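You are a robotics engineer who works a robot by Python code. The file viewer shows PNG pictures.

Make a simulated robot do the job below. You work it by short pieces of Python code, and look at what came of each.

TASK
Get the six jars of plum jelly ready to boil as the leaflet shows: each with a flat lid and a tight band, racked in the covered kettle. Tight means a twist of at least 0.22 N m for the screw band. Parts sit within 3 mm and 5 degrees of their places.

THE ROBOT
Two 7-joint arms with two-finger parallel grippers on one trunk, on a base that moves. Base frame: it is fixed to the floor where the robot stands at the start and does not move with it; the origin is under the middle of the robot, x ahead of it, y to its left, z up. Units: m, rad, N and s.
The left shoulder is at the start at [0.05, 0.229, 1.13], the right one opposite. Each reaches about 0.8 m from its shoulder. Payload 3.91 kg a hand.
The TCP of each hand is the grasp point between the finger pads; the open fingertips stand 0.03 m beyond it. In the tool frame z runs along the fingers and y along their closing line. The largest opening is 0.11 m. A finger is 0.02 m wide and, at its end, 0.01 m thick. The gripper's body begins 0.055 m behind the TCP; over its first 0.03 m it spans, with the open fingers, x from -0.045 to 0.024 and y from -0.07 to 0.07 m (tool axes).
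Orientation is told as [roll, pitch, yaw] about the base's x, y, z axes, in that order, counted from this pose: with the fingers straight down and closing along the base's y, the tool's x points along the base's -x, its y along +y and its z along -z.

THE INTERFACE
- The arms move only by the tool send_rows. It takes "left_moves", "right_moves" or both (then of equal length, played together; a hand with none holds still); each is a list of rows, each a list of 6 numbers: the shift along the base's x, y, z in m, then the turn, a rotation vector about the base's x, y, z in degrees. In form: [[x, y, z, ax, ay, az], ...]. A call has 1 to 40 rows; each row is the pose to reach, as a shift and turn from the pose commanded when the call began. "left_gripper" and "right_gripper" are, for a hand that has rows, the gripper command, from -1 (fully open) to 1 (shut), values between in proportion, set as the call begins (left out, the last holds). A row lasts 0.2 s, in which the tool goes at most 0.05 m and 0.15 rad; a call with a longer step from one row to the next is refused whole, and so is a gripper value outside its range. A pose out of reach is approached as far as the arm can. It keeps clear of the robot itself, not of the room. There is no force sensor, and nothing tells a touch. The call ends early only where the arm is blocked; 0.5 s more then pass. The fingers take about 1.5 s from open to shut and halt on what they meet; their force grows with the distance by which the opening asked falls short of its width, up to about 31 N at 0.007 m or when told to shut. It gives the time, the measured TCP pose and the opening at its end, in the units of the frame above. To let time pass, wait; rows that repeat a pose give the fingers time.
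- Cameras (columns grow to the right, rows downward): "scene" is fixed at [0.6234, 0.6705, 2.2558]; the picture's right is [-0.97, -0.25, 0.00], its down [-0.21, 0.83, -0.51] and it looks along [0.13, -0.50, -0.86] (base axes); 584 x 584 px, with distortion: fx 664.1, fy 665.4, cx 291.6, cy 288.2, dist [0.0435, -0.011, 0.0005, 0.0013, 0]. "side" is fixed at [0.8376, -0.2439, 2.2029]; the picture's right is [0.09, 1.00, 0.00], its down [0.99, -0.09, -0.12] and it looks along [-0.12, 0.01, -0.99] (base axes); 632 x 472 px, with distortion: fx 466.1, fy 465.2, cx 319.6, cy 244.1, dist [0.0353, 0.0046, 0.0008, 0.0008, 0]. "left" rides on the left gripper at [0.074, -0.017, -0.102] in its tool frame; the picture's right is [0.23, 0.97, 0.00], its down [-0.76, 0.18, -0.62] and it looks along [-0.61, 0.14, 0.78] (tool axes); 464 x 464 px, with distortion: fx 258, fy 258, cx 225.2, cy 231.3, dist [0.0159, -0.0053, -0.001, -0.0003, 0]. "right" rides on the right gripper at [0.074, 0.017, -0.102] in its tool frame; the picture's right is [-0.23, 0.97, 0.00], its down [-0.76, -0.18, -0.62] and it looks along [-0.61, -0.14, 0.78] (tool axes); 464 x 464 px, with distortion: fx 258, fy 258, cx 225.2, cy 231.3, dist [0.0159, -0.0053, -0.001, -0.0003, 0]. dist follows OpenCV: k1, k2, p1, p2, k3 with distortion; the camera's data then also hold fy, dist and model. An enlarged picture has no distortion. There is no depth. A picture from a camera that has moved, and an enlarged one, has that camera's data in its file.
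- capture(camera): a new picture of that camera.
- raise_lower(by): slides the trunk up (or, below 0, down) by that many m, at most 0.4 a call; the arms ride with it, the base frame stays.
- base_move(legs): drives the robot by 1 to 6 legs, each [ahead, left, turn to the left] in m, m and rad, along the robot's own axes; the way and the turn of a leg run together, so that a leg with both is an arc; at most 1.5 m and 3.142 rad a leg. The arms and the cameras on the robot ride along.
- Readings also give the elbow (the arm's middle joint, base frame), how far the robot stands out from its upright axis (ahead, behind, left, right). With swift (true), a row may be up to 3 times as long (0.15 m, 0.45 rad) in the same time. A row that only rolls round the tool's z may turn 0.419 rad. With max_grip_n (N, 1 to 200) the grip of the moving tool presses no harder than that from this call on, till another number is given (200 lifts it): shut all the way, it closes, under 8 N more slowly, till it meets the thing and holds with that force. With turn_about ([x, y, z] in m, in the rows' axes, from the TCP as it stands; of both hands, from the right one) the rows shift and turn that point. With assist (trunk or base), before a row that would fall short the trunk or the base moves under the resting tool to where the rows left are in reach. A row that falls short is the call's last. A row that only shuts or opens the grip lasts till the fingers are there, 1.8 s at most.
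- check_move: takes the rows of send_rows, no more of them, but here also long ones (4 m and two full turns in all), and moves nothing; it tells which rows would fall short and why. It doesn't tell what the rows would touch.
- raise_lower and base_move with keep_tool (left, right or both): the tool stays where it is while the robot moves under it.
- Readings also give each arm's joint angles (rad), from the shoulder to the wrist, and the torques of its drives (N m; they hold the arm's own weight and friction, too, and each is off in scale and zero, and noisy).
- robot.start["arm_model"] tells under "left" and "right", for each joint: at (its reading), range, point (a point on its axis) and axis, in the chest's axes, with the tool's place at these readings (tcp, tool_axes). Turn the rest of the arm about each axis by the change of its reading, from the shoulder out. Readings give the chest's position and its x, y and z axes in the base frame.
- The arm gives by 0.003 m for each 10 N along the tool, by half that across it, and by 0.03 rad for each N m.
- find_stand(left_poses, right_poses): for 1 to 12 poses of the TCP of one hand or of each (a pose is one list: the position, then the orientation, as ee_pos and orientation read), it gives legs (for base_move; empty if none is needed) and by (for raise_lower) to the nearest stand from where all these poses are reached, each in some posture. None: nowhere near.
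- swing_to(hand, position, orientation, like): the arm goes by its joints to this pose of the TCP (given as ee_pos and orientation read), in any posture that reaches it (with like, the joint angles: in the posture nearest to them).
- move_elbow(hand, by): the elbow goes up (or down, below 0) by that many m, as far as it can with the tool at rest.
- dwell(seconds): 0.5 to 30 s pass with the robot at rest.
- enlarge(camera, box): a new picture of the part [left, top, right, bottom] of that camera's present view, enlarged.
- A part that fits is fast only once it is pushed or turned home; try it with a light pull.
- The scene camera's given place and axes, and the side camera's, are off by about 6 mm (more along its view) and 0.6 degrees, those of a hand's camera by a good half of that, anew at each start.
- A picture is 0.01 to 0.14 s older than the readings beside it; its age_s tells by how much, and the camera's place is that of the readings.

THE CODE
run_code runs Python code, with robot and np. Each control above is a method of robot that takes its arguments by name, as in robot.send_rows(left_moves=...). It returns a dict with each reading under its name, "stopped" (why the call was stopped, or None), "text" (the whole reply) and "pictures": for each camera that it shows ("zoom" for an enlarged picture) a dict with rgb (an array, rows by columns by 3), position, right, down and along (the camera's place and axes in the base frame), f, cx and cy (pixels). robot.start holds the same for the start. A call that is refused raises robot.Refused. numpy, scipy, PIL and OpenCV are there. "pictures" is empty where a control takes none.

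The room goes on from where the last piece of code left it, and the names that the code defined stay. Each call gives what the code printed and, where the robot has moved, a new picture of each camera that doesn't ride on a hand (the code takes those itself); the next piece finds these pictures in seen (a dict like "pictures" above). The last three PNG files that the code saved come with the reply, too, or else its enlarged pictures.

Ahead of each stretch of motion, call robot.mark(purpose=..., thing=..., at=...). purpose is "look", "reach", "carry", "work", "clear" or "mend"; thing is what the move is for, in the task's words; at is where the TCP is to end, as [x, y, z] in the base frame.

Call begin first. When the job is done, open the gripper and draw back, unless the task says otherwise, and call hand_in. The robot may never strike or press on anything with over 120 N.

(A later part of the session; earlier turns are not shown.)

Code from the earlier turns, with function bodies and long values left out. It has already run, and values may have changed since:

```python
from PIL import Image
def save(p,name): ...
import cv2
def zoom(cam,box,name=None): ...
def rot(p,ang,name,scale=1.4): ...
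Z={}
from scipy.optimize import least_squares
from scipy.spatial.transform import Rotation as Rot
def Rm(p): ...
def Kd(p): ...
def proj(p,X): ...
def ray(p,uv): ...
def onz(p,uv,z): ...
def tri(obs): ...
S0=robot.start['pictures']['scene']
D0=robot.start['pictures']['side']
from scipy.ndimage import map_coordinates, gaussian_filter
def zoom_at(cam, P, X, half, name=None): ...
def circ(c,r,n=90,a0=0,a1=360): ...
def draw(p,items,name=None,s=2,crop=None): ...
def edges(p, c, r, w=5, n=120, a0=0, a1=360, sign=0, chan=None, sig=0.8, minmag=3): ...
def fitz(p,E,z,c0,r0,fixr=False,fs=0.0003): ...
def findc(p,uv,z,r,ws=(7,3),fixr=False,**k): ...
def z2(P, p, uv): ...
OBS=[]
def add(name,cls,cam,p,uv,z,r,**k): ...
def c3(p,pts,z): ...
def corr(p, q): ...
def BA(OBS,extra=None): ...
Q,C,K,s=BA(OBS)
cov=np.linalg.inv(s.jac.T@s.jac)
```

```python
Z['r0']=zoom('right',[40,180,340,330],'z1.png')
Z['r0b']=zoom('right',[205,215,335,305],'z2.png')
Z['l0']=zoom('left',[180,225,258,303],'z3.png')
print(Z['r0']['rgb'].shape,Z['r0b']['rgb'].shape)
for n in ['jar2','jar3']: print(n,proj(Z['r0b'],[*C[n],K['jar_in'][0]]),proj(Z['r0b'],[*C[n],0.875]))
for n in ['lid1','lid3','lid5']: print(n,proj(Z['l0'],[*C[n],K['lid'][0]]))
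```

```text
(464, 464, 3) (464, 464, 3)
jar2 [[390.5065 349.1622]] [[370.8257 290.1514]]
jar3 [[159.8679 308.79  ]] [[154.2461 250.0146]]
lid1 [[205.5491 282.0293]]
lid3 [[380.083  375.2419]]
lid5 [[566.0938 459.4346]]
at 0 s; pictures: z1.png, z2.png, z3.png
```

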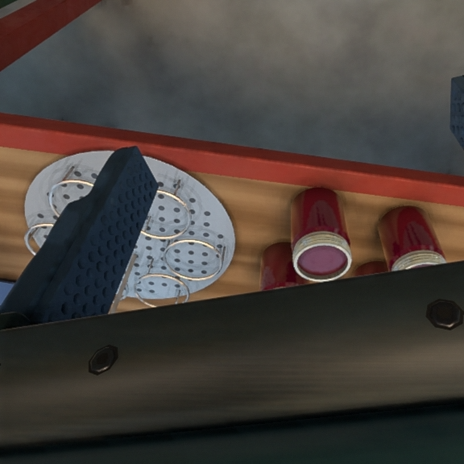

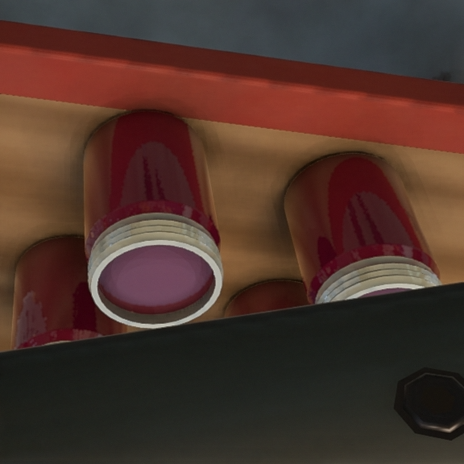

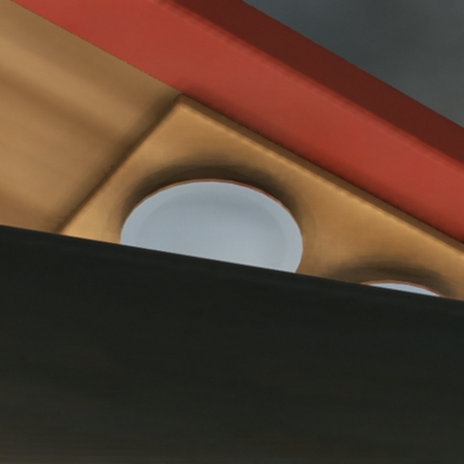

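```python
def corr(p,q):
    # correction in the camera's own frame
    o=dict(p); M0=Rm(p); M=Rot.from_rotvec(q[3:6]).as_matrix().T@M0
    o['position']=p['position']+M0.T@q[:3]; o['right'],o['down'],o['along']=M; return o
CAMS=['s','d','L','R']
PRI={'s':[.004,.004,.008,.007,.007,.007],'d':[.004,.004,.008,.007,.007,.007],'L':[.0025,.0025,.004,.004,.004,.004],'R':[.0025,.0025,.004,.004,.004,.004]}
def BA(OBS,extra=None):
    names=sorted({o[0] for o in OBS}); cls=sorted({o[1] for o in OBS})
    stands=sorted({tuple(np.round(o[3]['position'],5)) for o in OBS if o[2] in 'LR'})
    x0=[0.]*24
    for n in names: x0+=list([o for o in OBS if o[0]==n][0][5][:2])
    for c in cls: o=[o for o in OBS if o[1]==c][0]; x0+=[o[5][2],o[6]]
    n1=len(x0); x0+=[0.]*6*len(stands)
    def un(x): return {k:x[6*i:6*i+6] for i,k in enumerate(CAMS)},{n:x[24+2*i:26+2*i] for i,n in enumerate(names)},{c:x[24+2*len(names)+2*i:26+2*len(names)+2*i] for i,c in enumerate(cls)}
    pre=[]
    for n,c,cam,p,E,_,_ in OBS:
        E=E[np.linspace(0,len(E)-1,min(len(E),24)).astype(int)]; M0=Rm(p)
        pre.append((n,c,cam,ray(p,E)@M0.T,M0,p['position'],stands.index(tuple(np.round(p['position'],5))) if cam in 'LR' else -1))
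    def f(x):
        Q,C,K=un(x); r=[Q[k]/np.array(PRI[k]) for k in CAMS]; r.append(x[n1:]/np.tile([.0007]*3+[.001]*3,len(stands)))
        for n,c,cam,v,M0,pos,si in pre:
            q=Q[cam]+(x[n1+6*si:n1+6*si+6] if si>=0 else 0)
            M=cv2.Rodrigues(q[3:6])[0].T@M0; o=pos+M0.T@q[:3]; w=v@M
            X=o[:2]+w[:,:2]*((K[c][0]-o[2])/w[:,2])[:,None]
            r.append((np.linalg.norm(X-C[n],axis=1)-K[c][1])/0.0004)
        if extra: r.append(extra(Q,C,K))
        return np.concatenate(r)
    s=least_squares(f,np.array(x0),x_scale=0.01); 
    sd=np.sqrt(np.diag(np.linalg.inv(s.jac.T@s.jac))); s.sd=un(sd); s.stand=dict(zip(stands,s.x[n1:].reshape(-1,6)))
    return un(s.x)+(s,)
p=Z['r0b']; c,r=c3(p,[(97,280),(155,245),(215,283),(157,322)],0.897); add('jar3','jar_in','R',p,c,0.897,r,sign=1,chan=[0,1,0],ws=(3,2))
p=Z['l0']; c,r=c3(p,[(121,238),(210,181),(302,250),(270,200)],0.825); add('lid1','lid','L',p,c,0.825,r,sign=-1,chan=[0,0,1],a0=95,a1=250,ws=(3,2))
Q,C,K,s=BA(OBS); print(Q,np.std(s.fun)); print(K); print(s.sd[2],s.sd[1]['kettle'])
for n in C: print(n,C[n])
def cp(p,cam): return corr(p,Q[cam])
zt=K['rack'][0]
for a,b in [((280,110),(263,252)),((375,160),(288,168)),((232,272),(298,293)),((129,252),(335,367)),((207,379),(436,274)),((381,397),(407,144)),((470,286),(279,105)),((389,163),(178,196)),((221,148),(206,328))]:
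    X,e=tri([(cp(Z['s_rack'],'s'),a),(cp(Z['d_rack'],'d'),b)]); d=X[:2]-C['rack']; print('rack',X,e[0].round(4),np.linalg.norm(d).round(4),np.degrees(np.arctan2(d[1],d[0])).round(1))
```

```text
jar3 R [ 0.6319 -0.2168  0.897 ] 0.0286 120 [1.     0.0001]
lid1 L [0.7926 0.1563 0.825 ] 0.0329 120 [1.     0.0001]
{'s': array([ 0.0709, -0.0387, -0.0084,  0.0066,  0.0338,  0.0591]), 'd': array([ 0.002 , -0.1318, -0.01  ,  0.0138,  0.0123,  0.0773]), 'L': array([ 0.0051,  0.0136, -0.0469, -0.009 ,  0.0172,  0.0086]), 'R': array([ 0.0257,  0.0328,  0.1924,  0.0069, -0.0005, -0.0022])} 2.3051571804977184
{'band_in': array([0.9639, 0.0263]), 'cover': array([0.9614, 0.1356]), 'jar_in': array([1.0388, 0.0259]), 'kettle': array([1.1026, 0.133 ]), 'lid': array([0.9733, 0.0301]), 'rack': array([0.9515, 0.1255])}
{'band_in': array([0.0029, 0.0001]), 'cover': array([0.003 , 0.0006]), 'jar_in': array([0.0028, 0.0001]), 'kettle': array([0.0026, 0.0006]), 'lid': array([0.0029, 0.0001]), 'rack': array([0.003 , 0.0006])} [0.003  0.0022]
band0 [0.9385 0.2211]
band1 [0.9262 0.1253]
band2 [0.8856 0.0565]
band3 [ 0.8435 -0.0415]
band4 [0.7554 0.0063]
band5 [ 0.3184 -0.575 ]
cover [ 0.6135 -0.697 ]
jar0 [ 0.7059 -0.0725]
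jar1 [ 0.647  -0.1432]
jar2 [ 0.5622 -0.0933]
jar3 [ 0.5039 -0.187 ]
jar4 [ 0.5758 -0.2495]
jar5 [ 0.4003 -0.6244]
kettle [ 0.7975 -0.3278]
lid0 [0.7481 0.11  ]
lid1 [0.6788 0.1449]
lid2 [0.7806 0.1855]
lid3 [0.7159 0.2103]
lid4 [0.8173 0.2517]
lid5 [0.7519 0.2866]
rack [ 0.4792 -0.4169]
rack [ 0.5028 -0.4271  1.0768] 0.0 0.0257 -23.5
rack [ 0.4593 -0.4076  1.0752] 0.0003 0.022 154.9
rack [ 0.509  -0.4313  0.9542] 0.0004 0.0331 -25.8
rack [ 0.5588 -0.4124  0.9816] 0.0002 0.0798 3.2
rack [ 0.5154 -0.3469  0.9811] 0.0002 0.0788 62.7
rack [ 0.4367 -0.3517  0.9801] 0.0001 0.0778 123.1
rack [ 0.4014 -0.4217  0.9807] 0.0002 0.078 -176.4
rack [ 0.4445 -0.4874  0.9811] 0.0001 0.0786 -116.2
rack [ 0.5236 -0.4824  0.9809] 0.0003 0.0792 -55.9
at 0 s; pictures: none, as the robot has not moved
```

```python
print(s.status,s.nfev,s.cost)
_ls=least_squares
def gn(f,x0,it=12):
    x=x0.copy(); lam=1e-3
    r=f(x)
    for k in range(it):
        J=np.stack([(f(x+1e-6*e)-r)/1e-6 for e in np.eye(len(x))],1)
        A=J.T@J
        for t in range(10):
            d=-np.linalg.solve(A+lam*np.eye(len(x))*1e4,J.T@r); r2=f(x+d)
            if r2@r2<r@r: break
            lam*=10
        else: break
        dd=r@r-r2@r2; x=x+d; r=r2; lam/=5
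        if dd<1e-2: break
    class S: pass
    s=S(); s.x=x; s.fun=r; s.jac=J; s.cost=r@r/2; return s
import inspect
def BA(OBS,extra=None):
    names=sorted({o[0] for o in OBS}); cls=sorted({o[1] for o in OBS})
    stands=sorted({tuple(np.round(o[3]['position'],5)) for o in OBS if o[2] in 'LR'})
    x0=[0.]*24
    for n in names: x0+=list([o for o in OBS if o[0]==n][0][5][:2])
    for c in cls: o=[o for o in OBS if o[1]==c][0]; x0+=[o[5][2],o[6]]
    n1=len(x0); x0+=[0.]*6*len(stands)
    def un(x): return {k:x[6*i:6*i+6] for i,k in enumerate(CAMS)},{n:x[24+2*i:26+2*i] for i,n in enumerate(names)},{c:x[24+2*len(names)+2*i:26+2*len(names)+2*i] for i,c in enumerate(cls)}
    pre=[]
    for n,c,cam,p,E,_,_ in OBS:
        E=E[np.linspace(0,len(E)-1,min(len(E),24)).astype(int)]; M0=Rm(p)
        pre.append((n,c,cam,ray(p,E)@M0.T,M0,p['position'],stands.index(tuple(np.round(p['position'],5))) if cam in 'LR' else -1))
    def f(x):
        Q,C,K=un(x); r=[Q[k]/np.array(PRI[k]) for k in CAMS]; r.append(x[n1:]/np.tile([.0007]*3+[.001]*3,len(stands)))
        for n,c,cam,v,M0,pos,si in pre:
            q=Q[cam]+(x[n1+6*si:n1+6*si+6] if si>=0 else 0)
            M=cv2.Rodrigues(q[3:6])[0].T@M0; o=pos+M0.T@q[:3]; w=v@M
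            X=o[:2]+w[:,:2]*((K[c][0]-o[2])/w[:,2])[:,None]
            r.append((np.linalg.norm(X-C[n],axis=1)-K[c][1])/0.0004)
        if extra: r.append(extra(Q,C,K))
        return np.concatenate(r)
    s=gn(f,np.array(x0))
    sd=np.sqrt(np.diag(np.linalg.inv(s.jac.T@s.jac))); s.sd=un(sd); s.stand=dict(zip(stands,s.x[n1:].reshape(-1,6)))
    i=24+6*len(stands); s.per=[]
    for t in pre: s.per.append((t[0],t[2],round(float(np.sqrt(np.mean(s.fun[i:i+len(t[3])]**2))*0.4),2))); i+=len(t[3])
    return un(s.x)+(s,)
Q,C,K,s=BA(OBS); print(Q,np.std(s.fun),s.cost); print(K); print(s.sd[2],s.sd[1]['kettle']); print(s.per)
for o in OBS[-3:]: print(o[0],o[2],o[3]['position'],o[5])
```

```text
2 32 2905.114199654583
{'s': array([ 0.0774, -0.0333,  0.0017,  0.0059,  0.0427,  0.0725]), 'd': array([ 0.0035, -0.1508,  0.0039,  0.0156,  0.0152,  0.0932]), 'L': array([ 0.0086,  0.0073, -0.0443, -0.0012,  0.0205,  0.0082]), 'R': array([0.0141, 0.0374, 0.2014, 0.0057, 0.0039, 0.0054])} 2.4185770533266497 3204.6483712275503
{'band_in': array([0.965, 0.026]), 'cover': array([0.9625, 0.1342]), 'jar_in': array([1.0392, 0.0256]), 'kettle': array([1.1021, 0.1317]), 'lid': array([0.9746, 0.0298]), 'rack': array([0.9528, 0.1243])}
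{'band_in': array([0.0029, 0.0001]), 'cover': array([0.003 , 0.0006]), 'jar_in': array([0.0028, 0.0001]), 'kettle': array([0.0027, 0.0006]), 'lid': array([0.0029, 0.0001]), 'rack': array([0.003 , 0.0006])} [0.003  0.0022]
[('lid0', 's', 0.16), ('lid0', 'd', 0.18), ('lid1', 's', 0.09), ('lid1', 'd', 0.15), ('lid2', 's', 0.12), ('lid2', 'd', 0.15), ('lid3', 's', 0.12), ('lid3', 'd', 0.17), ('lid4', 's', 0.08), ('lid4', 'd', 0.13), ('lid5', 's', 0.2), ('lid5', 'd', 0.24), ('jar0', 's', 0.14), ('jar0', 'd', 0.13), ('jar1', 's', 0.12), ('jar1', 'd', 0.12), ('jar2', 's', 0.11), ('jar2', 'd', 0.14), ('jar3', 's', 0.11), ('jar3', 'd', 0.14), ('jar4', 's', 0.11), ('jar4', 'd', 0.09), ('jar5', 's', 0.15), ('jar5', 'd', 0.16), ('band0', 's', 0.15), ('band0', 'd', 0.08), ('band1', 's', 0.16), ('band1', 'd', 0.14), ('band2', 's', 0.17), ('band2', 'd', 0.15), ('band3', 's', 0.17), ('band3', 'd', 0.15), ('band4', 's', 0.12), ('band4', 'd', 0.13), ('band5', 's', 0.28), ('band5', 'd', 0.29), ('kettle', 's', 0.47), ('kettle', 'd', 0.38), ('rack', 's', 0.69), ('rack', 'd', 0.62), ('cover', 's', 0.22), ('cover', 'd', 0.3), ('jar3', 'R', 1.8), ('lid1', 'L', 1.53)]
cover d [ 0.8376 -0.2439  2.2029] [ 0.7916 -0.7812  0.78  ]
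jar3 R [ 0.2922 -0.1792  1.2015] [ 0.6319 -0.2168  0.897 ]
lid1 L [0.3956 0.0845 1.2083] [0.7926 0.1563 0.825 ]
at 0 s; pictures: none, as the robot has not moved
```

```python
ZI={'lid':0.826,'jar_in':0.897,'band_in':0.816,'kettle':0.97,'rack':0.802,'cover':0.812}
OBS=[(n,c,cam,p,E)+fitz(p,E,ZI[c],onz(p,E,ZI[c]).mean(0) if n!='lid1' or cam!='L' else c0,r0)[:2] for n,c,cam,p,E,c0,r0 in OBS]
Q,C,K,s=BA(OBS); print(Q,np.std(s.fun),s.cost); print(K); print(s.sd[2],s.sd[1]['kettle']); print(s.per)
for n in C: print(n,C[n])
for a,b in [((280,110),(263,252)),((375,160),(288,168)),((232,272),(298,293)),((129,252),(335,367)),((207,379),(436,274)),((381,397),(407,144)),((470,286),(279,105)),((389,163),(178,196)),((221,148),(206,328))]:
    X,e=tri([(cp(Z['s_rack'],'s'),a),(cp(Z['d_rack'],'d'),b)]); d=X[:2]-C['rack']; print('rack',X,e[0].round(4),np.linalg.norm(d).round(4),np.degrees(np.arctan2(d[1],d[0])).round(1))
```

```text
{'s': array([ 0.0025, -0.0003,  0.0018,  0.0077, -0.0066,  0.0009]), 'd': array([0.0022, 0.0004, 0.0072, 0.0018, 0.    , 0.0083]), 'L': array([-0.0002,  0.0012, -0.0012, -0.0018,  0.    ,  0.0002]), 'R': array([-0.0004, -0.0001,  0.0006, -0.001 ,  0.0001,  0.0005])} 0.4308140588346805 101.34876483254779
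{'band_in': array([0.8197, 0.0286]), 'cover': array([0.8162, 0.1477]), 'jar_in': array([0.9013, 0.0282]), 'kettle': array([0.9723, 0.1448]), 'lid': array([0.8288, 0.0328]), 'rack': array([0.8057, 0.1365])}
{'band_in': array([0.0034, 0.0001]), 'cover': array([0.0035, 0.0007]), 'jar_in': array([0.0032, 0.0001]), 'kettle': array([0.003 , 0.0006]), 'lid': array([0.0034, 0.0001]), 'rack': array([0.0035, 0.0006])} [0.0034 0.0024]
[('lid0', 's', 0.08), ('lid0', 'd', 0.09), ('lid1', 's', 0.05), ('lid1', 'd', 0.09), ('lid2', 's', 0.1), ('lid2', 'd', 0.07), ('lid3', 's', 0.08), ('lid3', 'd', 0.07), ('lid4', 's', 0.07), ('lid4', 'd', 0.07), ('lid5', 's', 0.1), ('lid5', 'd', 0.1), ('jar0', 's', 0.11), ('jar0', 'd', 0.1), ('jar1', 's', 0.09), ('jar1', 'd', 0.09), ('jar2', 's', 0.05), ('jar2', 'd', 0.08), ('jar3', 's', 0.07), ('jar3', 'd', 0.08), ('jar4', 's', 0.09), ('jar4', 'd', 0.08), ('jar5', 's', 0.07), ('jar5', 'd', 0.07), ('band0', 's', 0.13), ('band0', 'd', 0.05), ('band1', 's', 0.11), ('band1', 'd', 0.08), ('band2', 's', 0.11), ('band2', 'd', 0.08), ('band3', 's', 0.11), ('band3', 'd', 0.09), ('band4', 's', 0.07), ('band4', 'd', 0.07), ('band5', 's', 0.06), ('band5', 'd', 0.07), ('kettle', 's', 0.31), ('kettle', 'd', 0.15), ('rack', 's', 0.68), ('rack', 'd', 0.6), ('cover', 's', 0.23), ('cover', 'd', 0.21), ('jar3', 'R', 0.07), ('lid1', 'L', 0.06)]
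band0 [1.0685 0.2588]
band1 [1.0624 0.154 ]
band2 [1.0236 0.0762]
band3 [ 0.9854 -0.0335]
band4 [0.8859 0.0117]
band5 [ 0.4566 -0.6513]
cover [ 0.7859 -0.7633]
jar0 [ 0.8376 -0.0774]
jar1 [ 0.7791 -0.1585]
jar2 [ 0.6833 -0.1108]
jar3 [ 0.6274 -0.2168]
jar4 [ 0.71   -0.2791]
jar5 [ 0.5483 -0.6988]
kettle [ 0.956  -0.3469]
lid0 [0.8701 0.1235]
lid1 [0.7922 0.156 ]
lid2 [0.8997 0.208 ]
lid3 [0.8275 0.2299]
lid4 [0.9345 0.2827]
lid5 [0.8608 0.3154]
rack [ 0.6188 -0.4685]
rack [ 0.6441 -0.4769  0.9434] 0.0002 0.0266 -18.2
rack [ 0.5955 -0.4589  0.9414] 0.0002 0.0252 157.6
rack [ 0.6521 -0.4819  0.8087] 0.0003 0.0358 -21.8
rack [ 0.7045 -0.4575  0.8389] 0.0002 0.0864 7.4
rack [ 0.6524 -0.3896  0.8382] 0.0003 0.0858 67.0
rack [ 0.5675 -0.4008  0.8368] 0.0004 0.085 127.1
rack [ 0.5345 -0.4793  0.8373] 0.0 0.085 -172.7
rack [ 0.5862 -0.5474  0.8381] 0.0002 0.0853 -112.4
rack [ 0.6716 -0.5361  0.8382] 0.0003 0.0857 -52.0
at 0 s; pictures: none, as the robot has not moved
```

```python
def polar(p,c,r0,r1,nr=300,na=720):
    a=np.radians(np.arange(na)*360/na); rr=np.linspace(r0,r1,nr)
    X=np.stack([c[0]+rr[:,None]*np.cos(a),c[1]+rr[:,None]*np.sin(a),np.full((nr,na),c[2])],-1).reshape(-1,3)
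    U=proj(p,X).astype(np.float32).reshape(nr,na,2)
    return cv2.remap(p['rgb'],U[...,0],U[...,1],cv2.INTER_CUBIC)
def pimg(p,c,r0,r1,step=0.002):
    im=polar(p,c,r0,r1).copy()
    for r in np.arange(np.ceil(r0/step)*step,r1,step):
        y=int((r-r0)/(r1-r0)*299); cv2.line(im,(0,y),(12,y),(0,255,0),1); cv2.putText(im,f'{r*1000:.0f}',(14,y+4),0,0.35,(0,255,0),1)
    return im
a=pimg(cp(Z['d_kettle'],'d'),[*C['kettle'],K['kettle'][0]],0.13,0.152)
b=pimg(cp(Z['d_rack'],'d'),[*C['rack'],K['rack'][0]],0.128,0.145)
c=pimg(cp(Z['d_jars'],'d'),[*C['jar1'],K['jar_in'][0]],0.024,0.04)
d=pimg(cp(Z['d_bands'],'d'),[*C['band4'],K['band_in'][0]],0.024,0.042)
e=pimg(cp(Z['d_rack'],'d'),[0.6524,-0.3896,0.838],0.030,0.046)
f=pimg(cp(Z['s_kettle'],'s'),[*C['kettle'],K['kettle'][0]],0.13,0.152)
Image.fromarray(np.vstack([np.hstack([a,b]),np.hstack([c,d]),np.hstack([e,f])])).save('z1.png')
p=cp(Z['s_j6'],'s'); cj=C['jar5']; cb=C['band5']
draw(p,[circ([*cj,0.9013],0.0325),circ([*cj,0.803],0.034),circ([*cj,0.884],0.0325),circ([*cj,0.875],0.034),circ([*cb,0.8197],0.0365),circ([*cb,0.803],0.0365)],'z2.png',s=3,crop=(100,90,480,490))
```

```text
at 0 s; pictures: z1.png, z2.png
```

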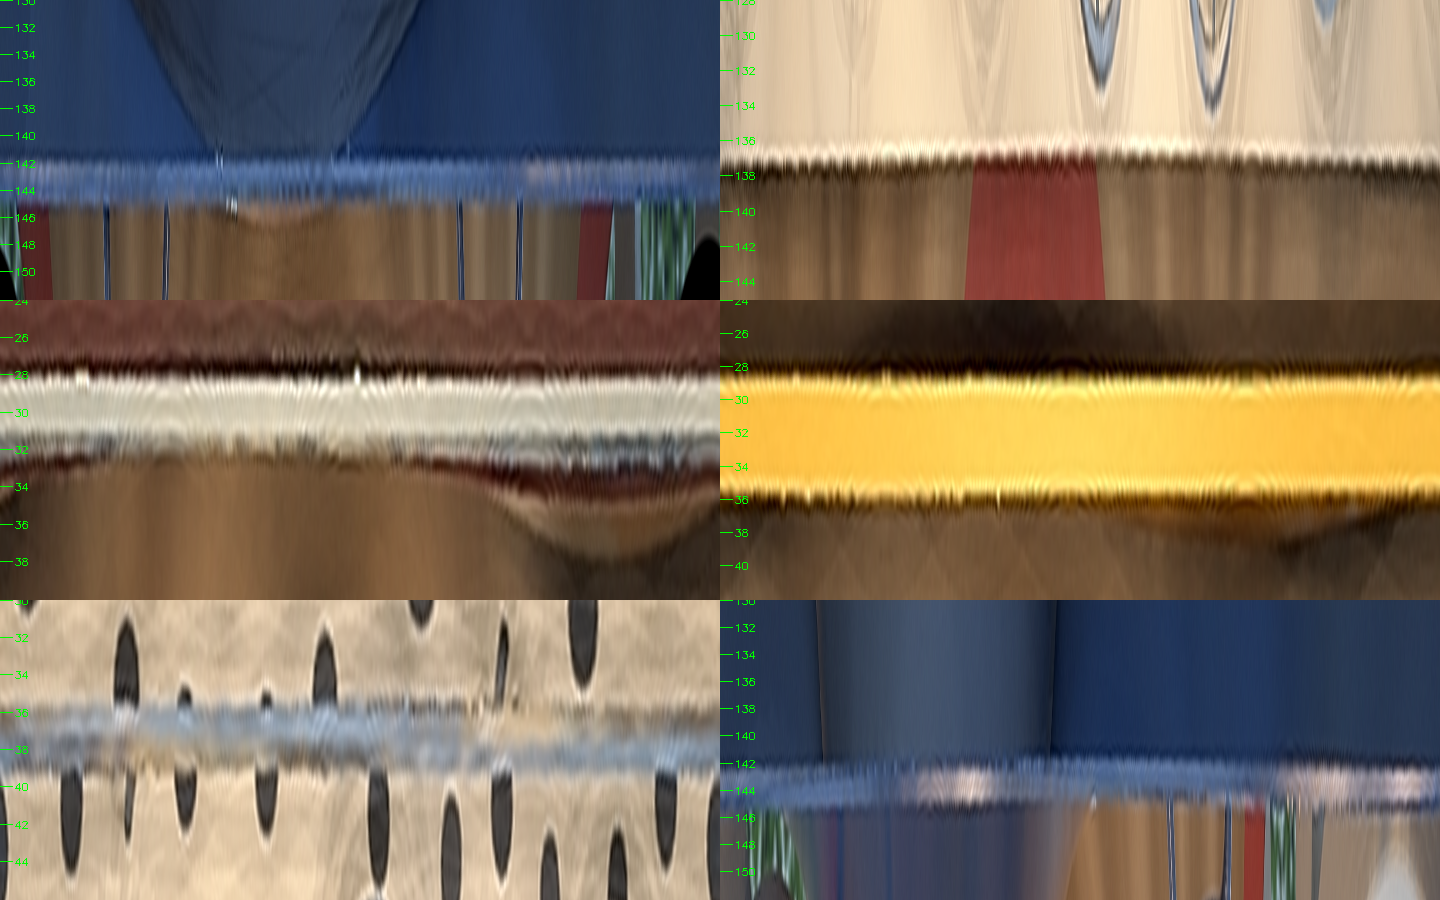

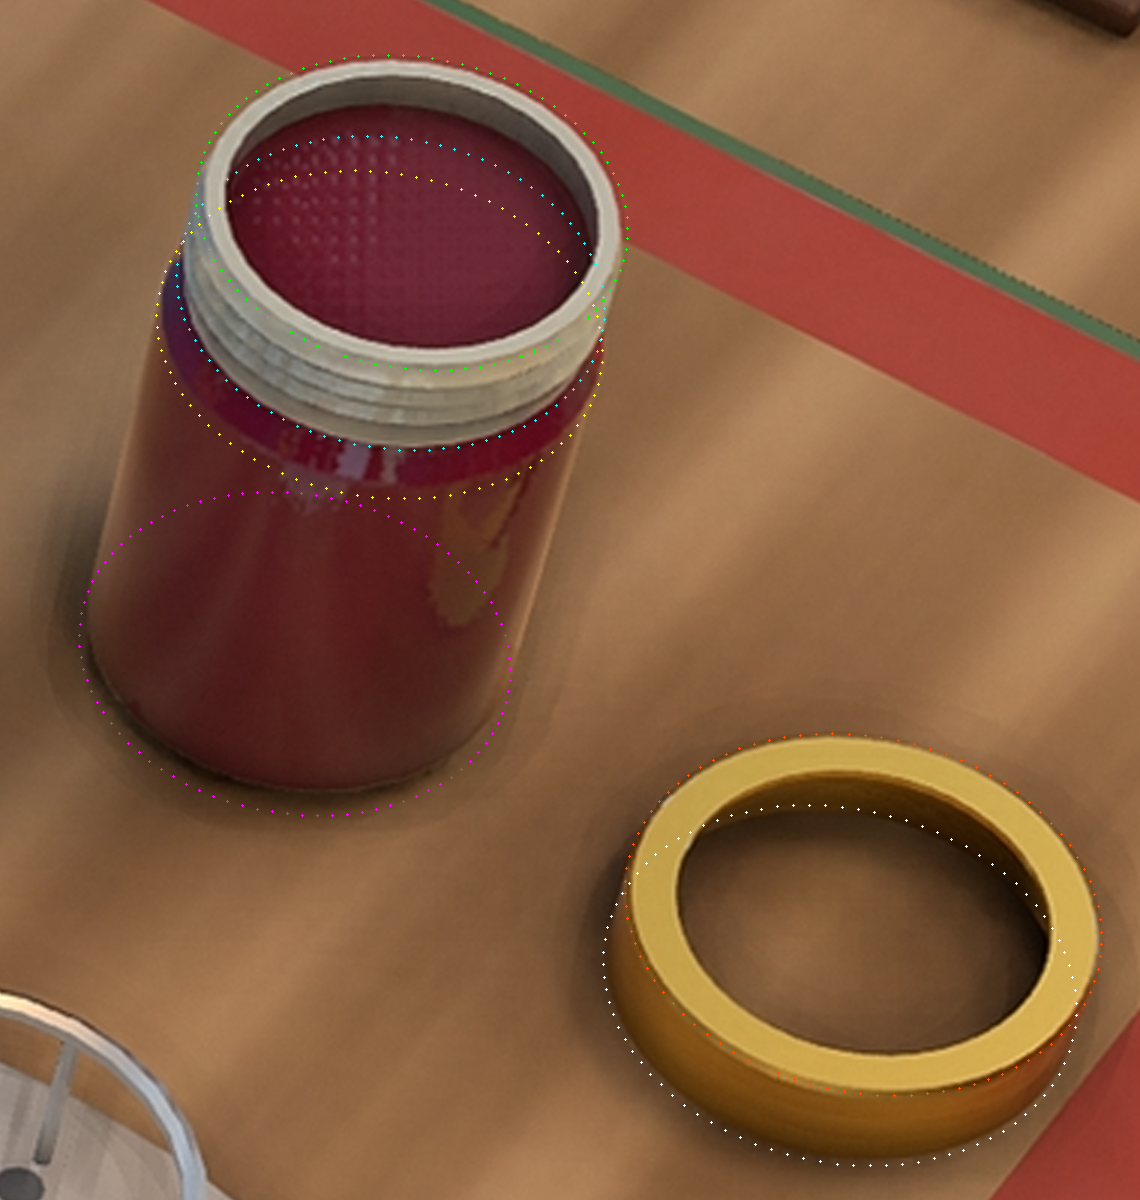

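```python
Sc=cp(S0,'s');Dc=cp(D0,'d'); ZT=0.8035
cor=onz(Dc,[(546,279),(135,157),(71,335)],ZT); print(cor)
u=cor[0]-cor[1]; u/=np.linalg.norm(u); nrm=np.array([u[1],-u[0],0]); TH=np.arctan2(nrm[1],nrm[0]); print('heading',np.degrees(TH))
O=cor[1].copy(); O[2]=0
def T(X): X=np.array(X,float); d=X[:2]-O[:2]; return np.array([d@nrm[:2],d@u[:2]])
def iT(d,l,z=0): return O+d*nrm+l*u+np.array([0,0,z])
for n in C: print(n,T(C[n]))
print('robot',T([0,0]),'corners',[T(c) for c in cor])
for nm,a,b in [('leaf top right',(161,203),(362,433)),('leaf bot right',(223,297),(369,359))]:
    X,e=tri([(Sc,a),(Dc,b)]); print(nm,X,e,T(X))
# kettle handles
kh=[tri([(cp(Z['s_kettle'],'s'),a),(cp(Z['d_kettle'],'d'),b)]) for a,b in [((62,417),(539,370)),((147,471),(569,277)),((435,60),(65,215)),((516,105),(97,124))]]
for X,e in kh: print(X,e,T(X))
v=(kh[0][0]+kh[1][0]-kh[2][0]-kh[3][0]); print('kettle handle axis',np.degrees(np.arctan2(v[1],v[0])))
kc=C['kettle']
slots=[[kc[0]+0.0855*np.cos(TH+np.radians(a)),kc[1]+0.0855*np.sin(TH+np.radians(a))] for a in (30,90,150,210,270,330)]
for hand in ['left','right']:
    poses=[[*s_,z,0,0,TH] for s_ in slots for z in (0.92,1.10)]
    r=robot.find_stand(**{hand+'_poses':poses}); print(hand,r['text'])
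```

```text
[[ 0.8386  0.4287  0.8035]
 [ 0.3405 -0.7604  0.8035]
 [ 0.8576 -0.9724  0.8035]]
heading -22.72632085626763
band0 [0.2777 1.2213]
band1 [0.3126 1.1223]
band2 [0.3068 1.0355]
band3 [0.314  0.9196]
band4 [0.2048 0.9229]
band5 [0.0649 0.1454]
cover [0.4119 0.1693]
jar0 [0.1947 0.822 ]
jar1 [0.172  0.7246]
jar2 [0.0652 0.7316]
jar3 [0.0546 0.6122]
jar4 [0.1548 0.5866]
jar5 [0.1678 0.1371]
kettle [0.408  0.6191]
lid0 [0.147  1.0199]
lid1 [0.0625 1.0197]
lid2 [0.1417 1.1092]
lid3 [0.0666 1.1015]
lid4 [0.1448 1.1916]
lid5 [0.0642 1.1933]
rack [0.1439 0.3767]
robot [-0.6079  0.5698] corners [array([0.    , 1.2892]), array([0., 0.]), array([0.5588, 0.0042])]
leaf top right [ 1.1498 -0.1757  1.0641] [0.0022 0.0022] [0.5206 0.8519]
leaf bot right [ 1.0154 -0.1171  0.7978] [0.0027 0.0027] [0.374  0.8541]
[ 1.0575 -0.1988  0.9409] [0.0001 0.0001] [0.4443 0.7949]
[ 0.996  -0.171   0.9464] [0.0006 0.0006] [0.3769 0.7969]
[ 0.9155 -0.5221  0.9408] [0.0013 0.0013] [0.4383 0.4419]
[ 0.8551 -0.4932  0.9462] [0.0003 0.0003] [0.3714 0.4452]
kettle handle axis 66.3350869931842
left legs: [[0.375, -0.075, 0.0], [0.0, 0.0, -1.571]]
by: 0.0
right legs: [[0.375, -0.15, 0.0], [0.0, 0.0, 1.047]]
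by: 0.0
at 0 s; pictures: scene, side
```

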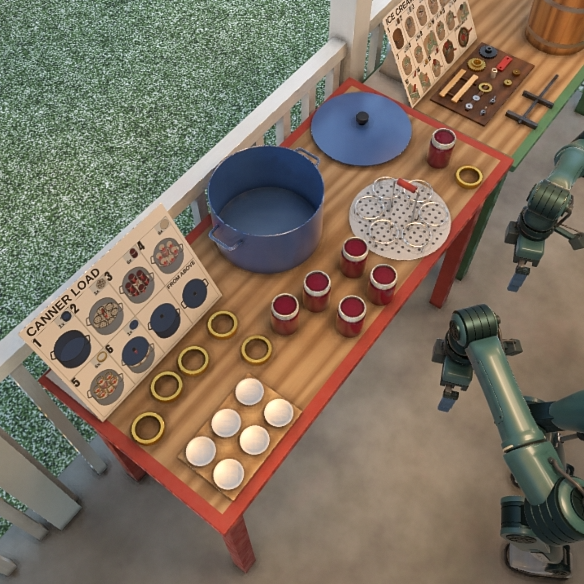

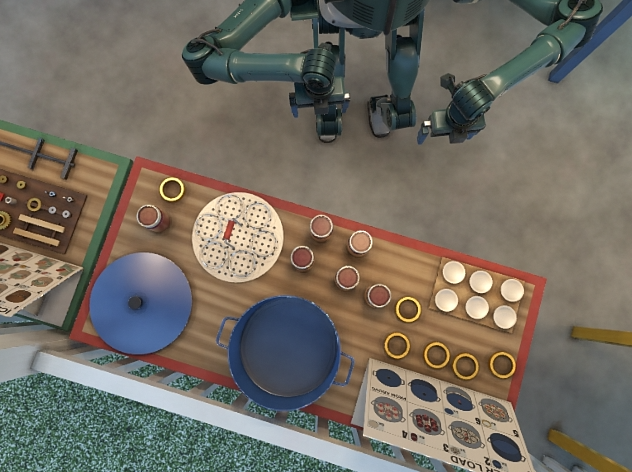

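```python
Z['d_legs']=zoom('side',[280,0,470,142],'z1.png')
Z['s_legs']=zoom('scene',[424,390,584,584],'z2.png')
Z['r_tab']=zoom('right',[0,60,240,300],'z3.png')
```

```text
at 0 s; pictures: z1.png, z2.png, z3.png
```

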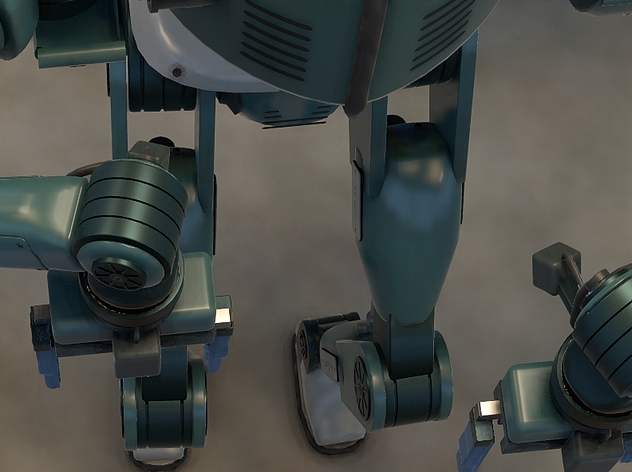

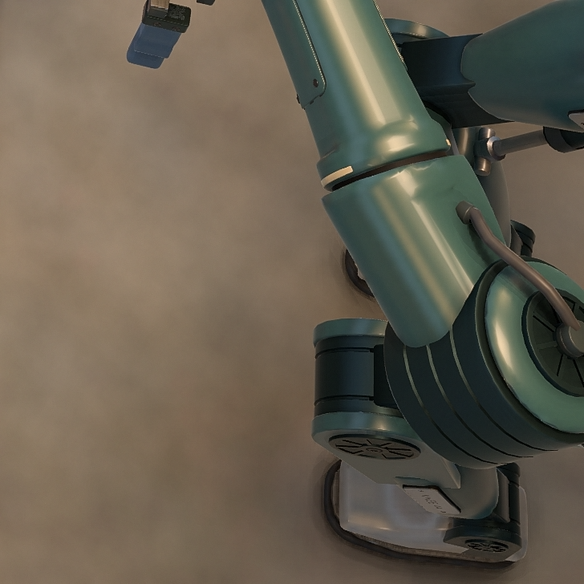

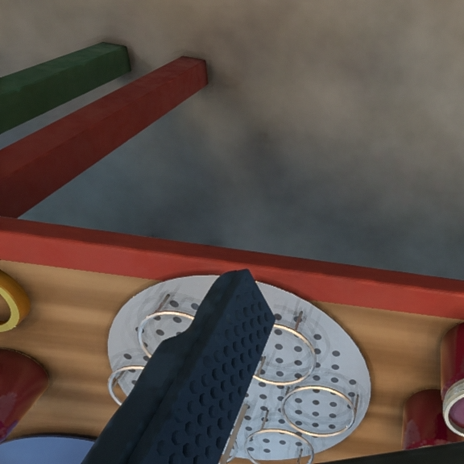

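```python
print('knee',tri([(cp(Z['s_legs'],'s'),(368,385)),(cp(Z['d_legs'],'d'),(405,385))]))
print('thigh front',tri([(cp(Z['s_legs'],'s'),(480,65)),(cp(Z['d_legs'],'d'),(165,340))]))
for z in (0.7,0.8,0.9,1.0,1.1): print(z,'chest',onz(cp(Z['d_legs'],'d'),(355,114),z),'pelvis',onz(cp(Z['d_legs'],'d'),(290,128),z),'thigh',onz(cp(Z['d_legs'],'d'),(420,140),z))
def stand_of(r):
    x=y=h=0
    for a,l,t in r['legs'] or []:
        x+=a*np.cos(h)-l*np.sin(h); y+=a*np.sin(h)+l*np.cos(h); h+=t
    return T([x,y]),np.degrees(h-TH),r['by']
for d in (0.30,0.35,0.38,0.41,0.44,0.47,0.5):
    r=robot.find_stand(left_poses=[[*iT(d,0.8,0.95),0,0,TH]],right_poses=[[*iT(d,0.34,0.95),0,0,TH]])
    print(d,r['text'].replace('\n',' '), stand_of(r) if r.get('legs') is not None else None)
```

```text
knee (array([0.162 , 0.1447, 0.4625]), array([0.0001, 0.0001]))
thigh front (array([ 0.112 , -0.1325,  0.5452]), array([0.0029, 0.0029]))
0.7 chest [-0.0379  0.0767  0.7   ] pelvis [-0.0296  0.0087  0.7   ] thigh [-0.003   0.1393  0.7   ]
0.8 chest [0.0206 0.0554 0.8   ] pelvis [ 0.0284 -0.008   0.8   ] thigh [0.0532 0.1138 0.8   ]
0.9 chest [0.0791 0.0341 0.9   ] pelvis [ 0.0863 -0.0247  0.9   ] thigh [0.1094 0.0883 0.9   ]
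1.0 chest [0.1376 0.0128 1.    ] pelvis [ 0.1443 -0.0415  1.    ] thigh [0.1656 0.0629 1.    ]
1.1 chest [ 0.1962 -0.0085  1.1   ] pelvis [ 0.2022 -0.0582  1.1   ] thigh [0.2218 0.0374 1.1   ]
0.3 legs: [[0.375, -0.15, 0.0], [0.0, 0.0, -0.262]] by: 0.0 (array([-0.204 ,  0.5763]), np.float64(7.71482662384006), 0.0)
0.35 legs: [[0.45, -0.075, 0.0], [0.0, 0.0, -0.262]] by: 0.0 (array([-0.1638,  0.6745]), np.float64(7.71482662384006), 0.0)
0.38 legs: [[0.45, -0.075, 0.0], [0.0, 0.0, -0.262]] by: 0.0 (array([-0.1638,  0.6745]), np.float64(7.71482662384006), 0.0)
0.41 legs: [[0.45, -0.075, 0.0], [0.0, 0.0, -0.262]] by: 0.0 (array([-0.1638,  0.6745]), np.float64(7.71482662384006), 0.0)
0.44 legs: None by: None None
0.47 legs: None by: None None
0.5 legs: None by: None None
at 0 s; pictures: scene, side
```

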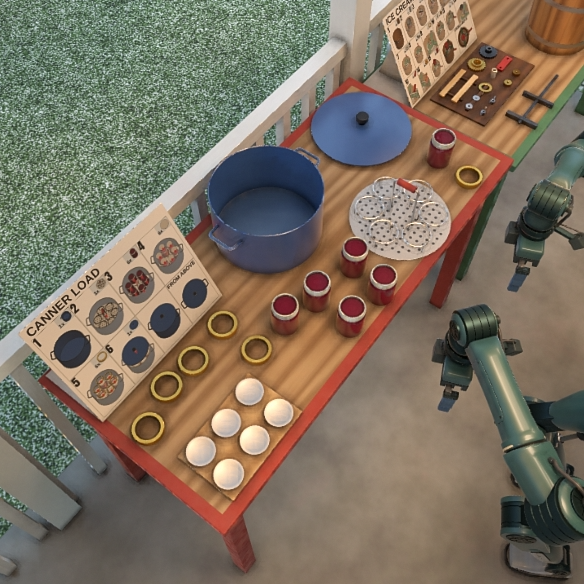

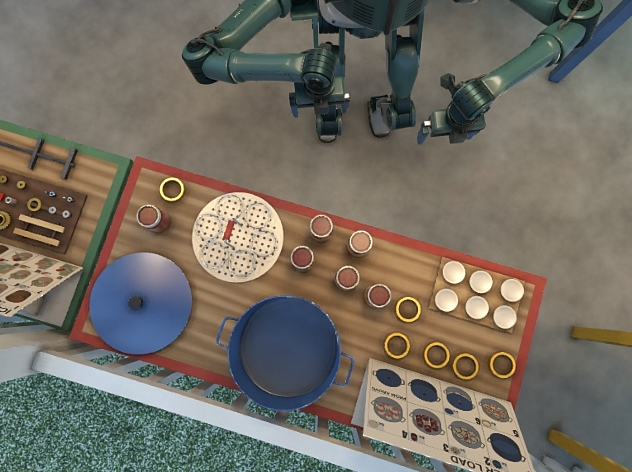

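```python
R_DOWN=np.diag([-1.,1,-1])
def ori2R(o): return Rot.from_euler('xyz',o).as_matrix()@R_DOWN
def R2ori(R): return Rot.from_matrix(R@R_DOWN).as_euler('xyz')
def box(lo,hi,n=14):
    P=[];t=np.linspace(0,1,n)
    for ax in range(3):
        o=[i for i in range(3) if i!=ax]
        for a in (0,1):
            for b in (0,1):
                q=np.zeros((n,3)); q[:,ax]=lo[ax]+t*(hi[ax]-lo[ax]); q[:,o[0]]=(lo,hi)[a][o[0]]; q[:,o[1]]=(lo,hi)[b][o[1]]; P.append(q)
    return np.vstack(P)
st=robot.start
def hb(hand,st,w=0.11):
    P=np.array(st[hand+'_ee_pos']);R=ori2R(st[hand+'_orientation'])
    return [P+b@R.T for b in [box([-.01,w/2,-.055],[.01,w/2+.01,.03]),box([-.01,-w/2-.01,-.055],[.01,-w/2,.03]),box([-.045,-.07,-.085],[.024,.07,-.055])]]
p=zoom_at('scene',S0,np.array(st['left_ee_pos'])+[0,0,.04],0.08); a=draw(cp(p,'s'),hb('left',st),'z1.png')
p=zoom_at('side',D0,np.array(st['left_ee_pos'])+[0,0,.04],0.08); b=draw(cp(p,'d'),hb('left',st),'z2.png')
p=zoom_at('scene',S0,np.array(st['right_ee_pos'])+[0,0,.04],0.08); a=draw(cp(p,'s'),hb('right',st),'z3.png')
```

```text
at 0 s; pictures: z1.png, z2.png, z3.png
```

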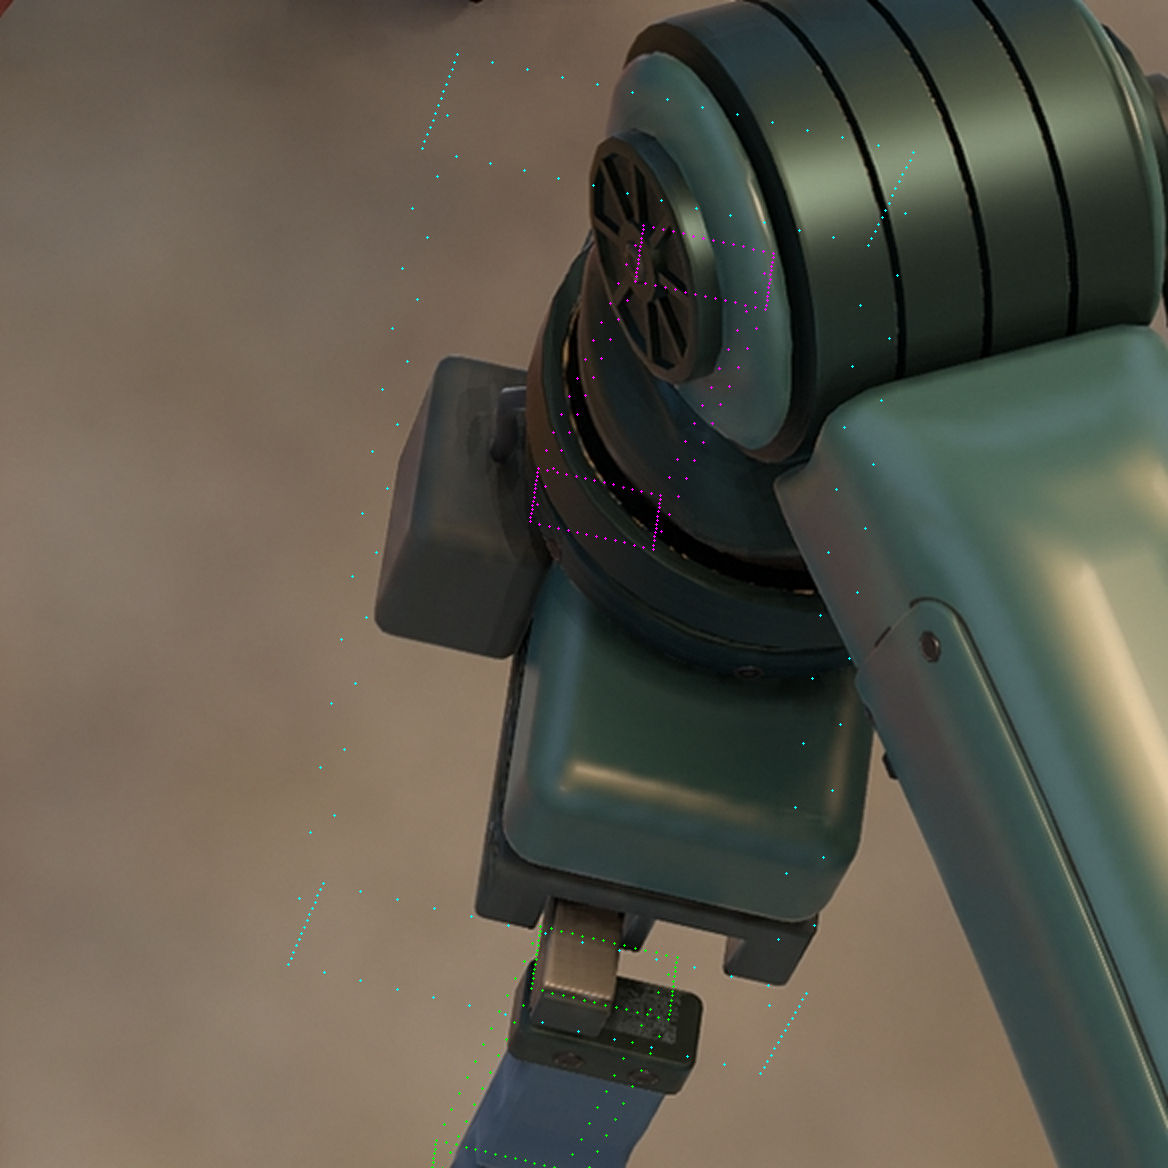

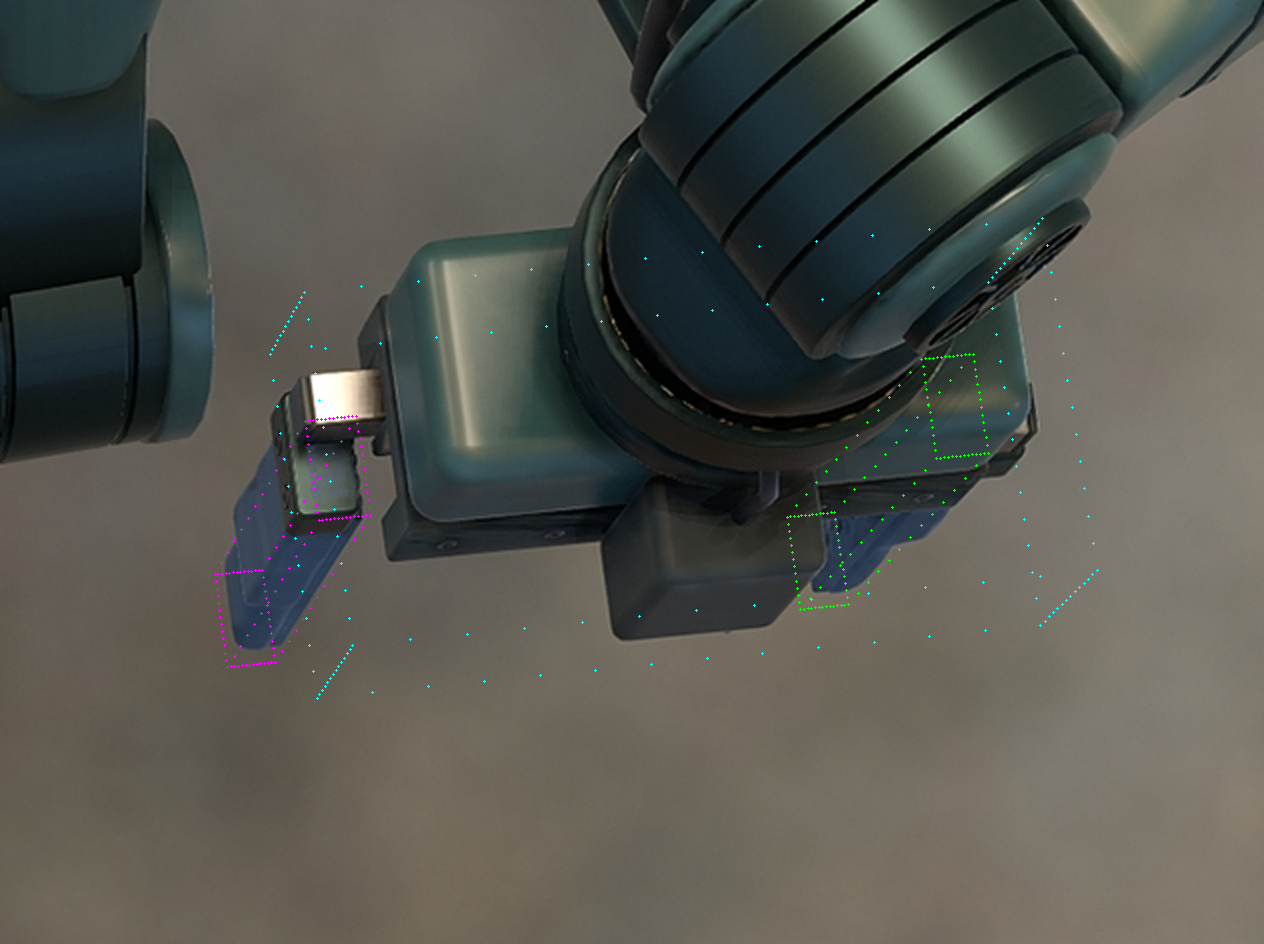

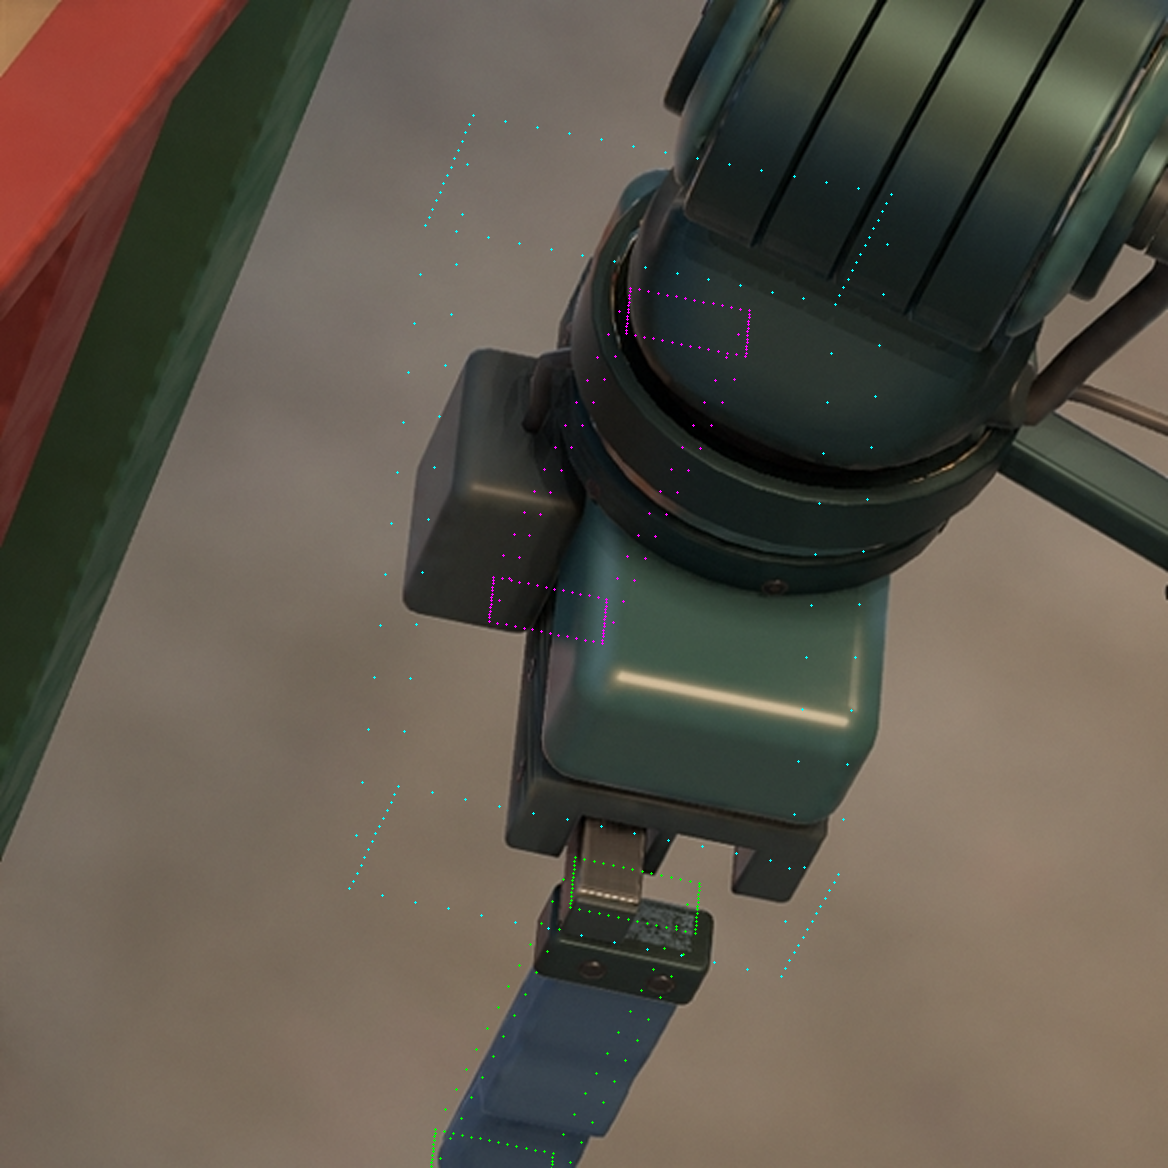

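```python
ims=[]
for hand,bxs,cam in [('left',[[20,130,160,270],[290,180,430,320]],'L'),('right',[[20,185,160,325],[315,135,455,275]],'R')]:
    row=[]
    for i,b in enumerate(bxs):
        p=zoom(hand,b); Z[f'f{cam}{i}']=p
        q=dict(p); q['rgb']=np.clip(p['rgb'].astype(float)*1.6,0,255).astype(np.uint8)
        row.append(draw(q,hb(hand,st)[:2],s=1))
    ims.append(np.hstack(row))
Image.fromarray(np.vstack(ims)).resize((1392,1392),Image.BICUBIC).save('z1.png')
p=zoom_at('scene',S0,np.array(st['right_ee_pos'])+[0,0.06,0],0.06); q=cp(p,'s'); q['rgb']=np.clip(p['rgb'].astype(float)*1.5,0,255).astype(np.uint8); a=draw(q,[],'z2.png')
```

```text
at 0 s; pictures: z1.png, z2.png
```

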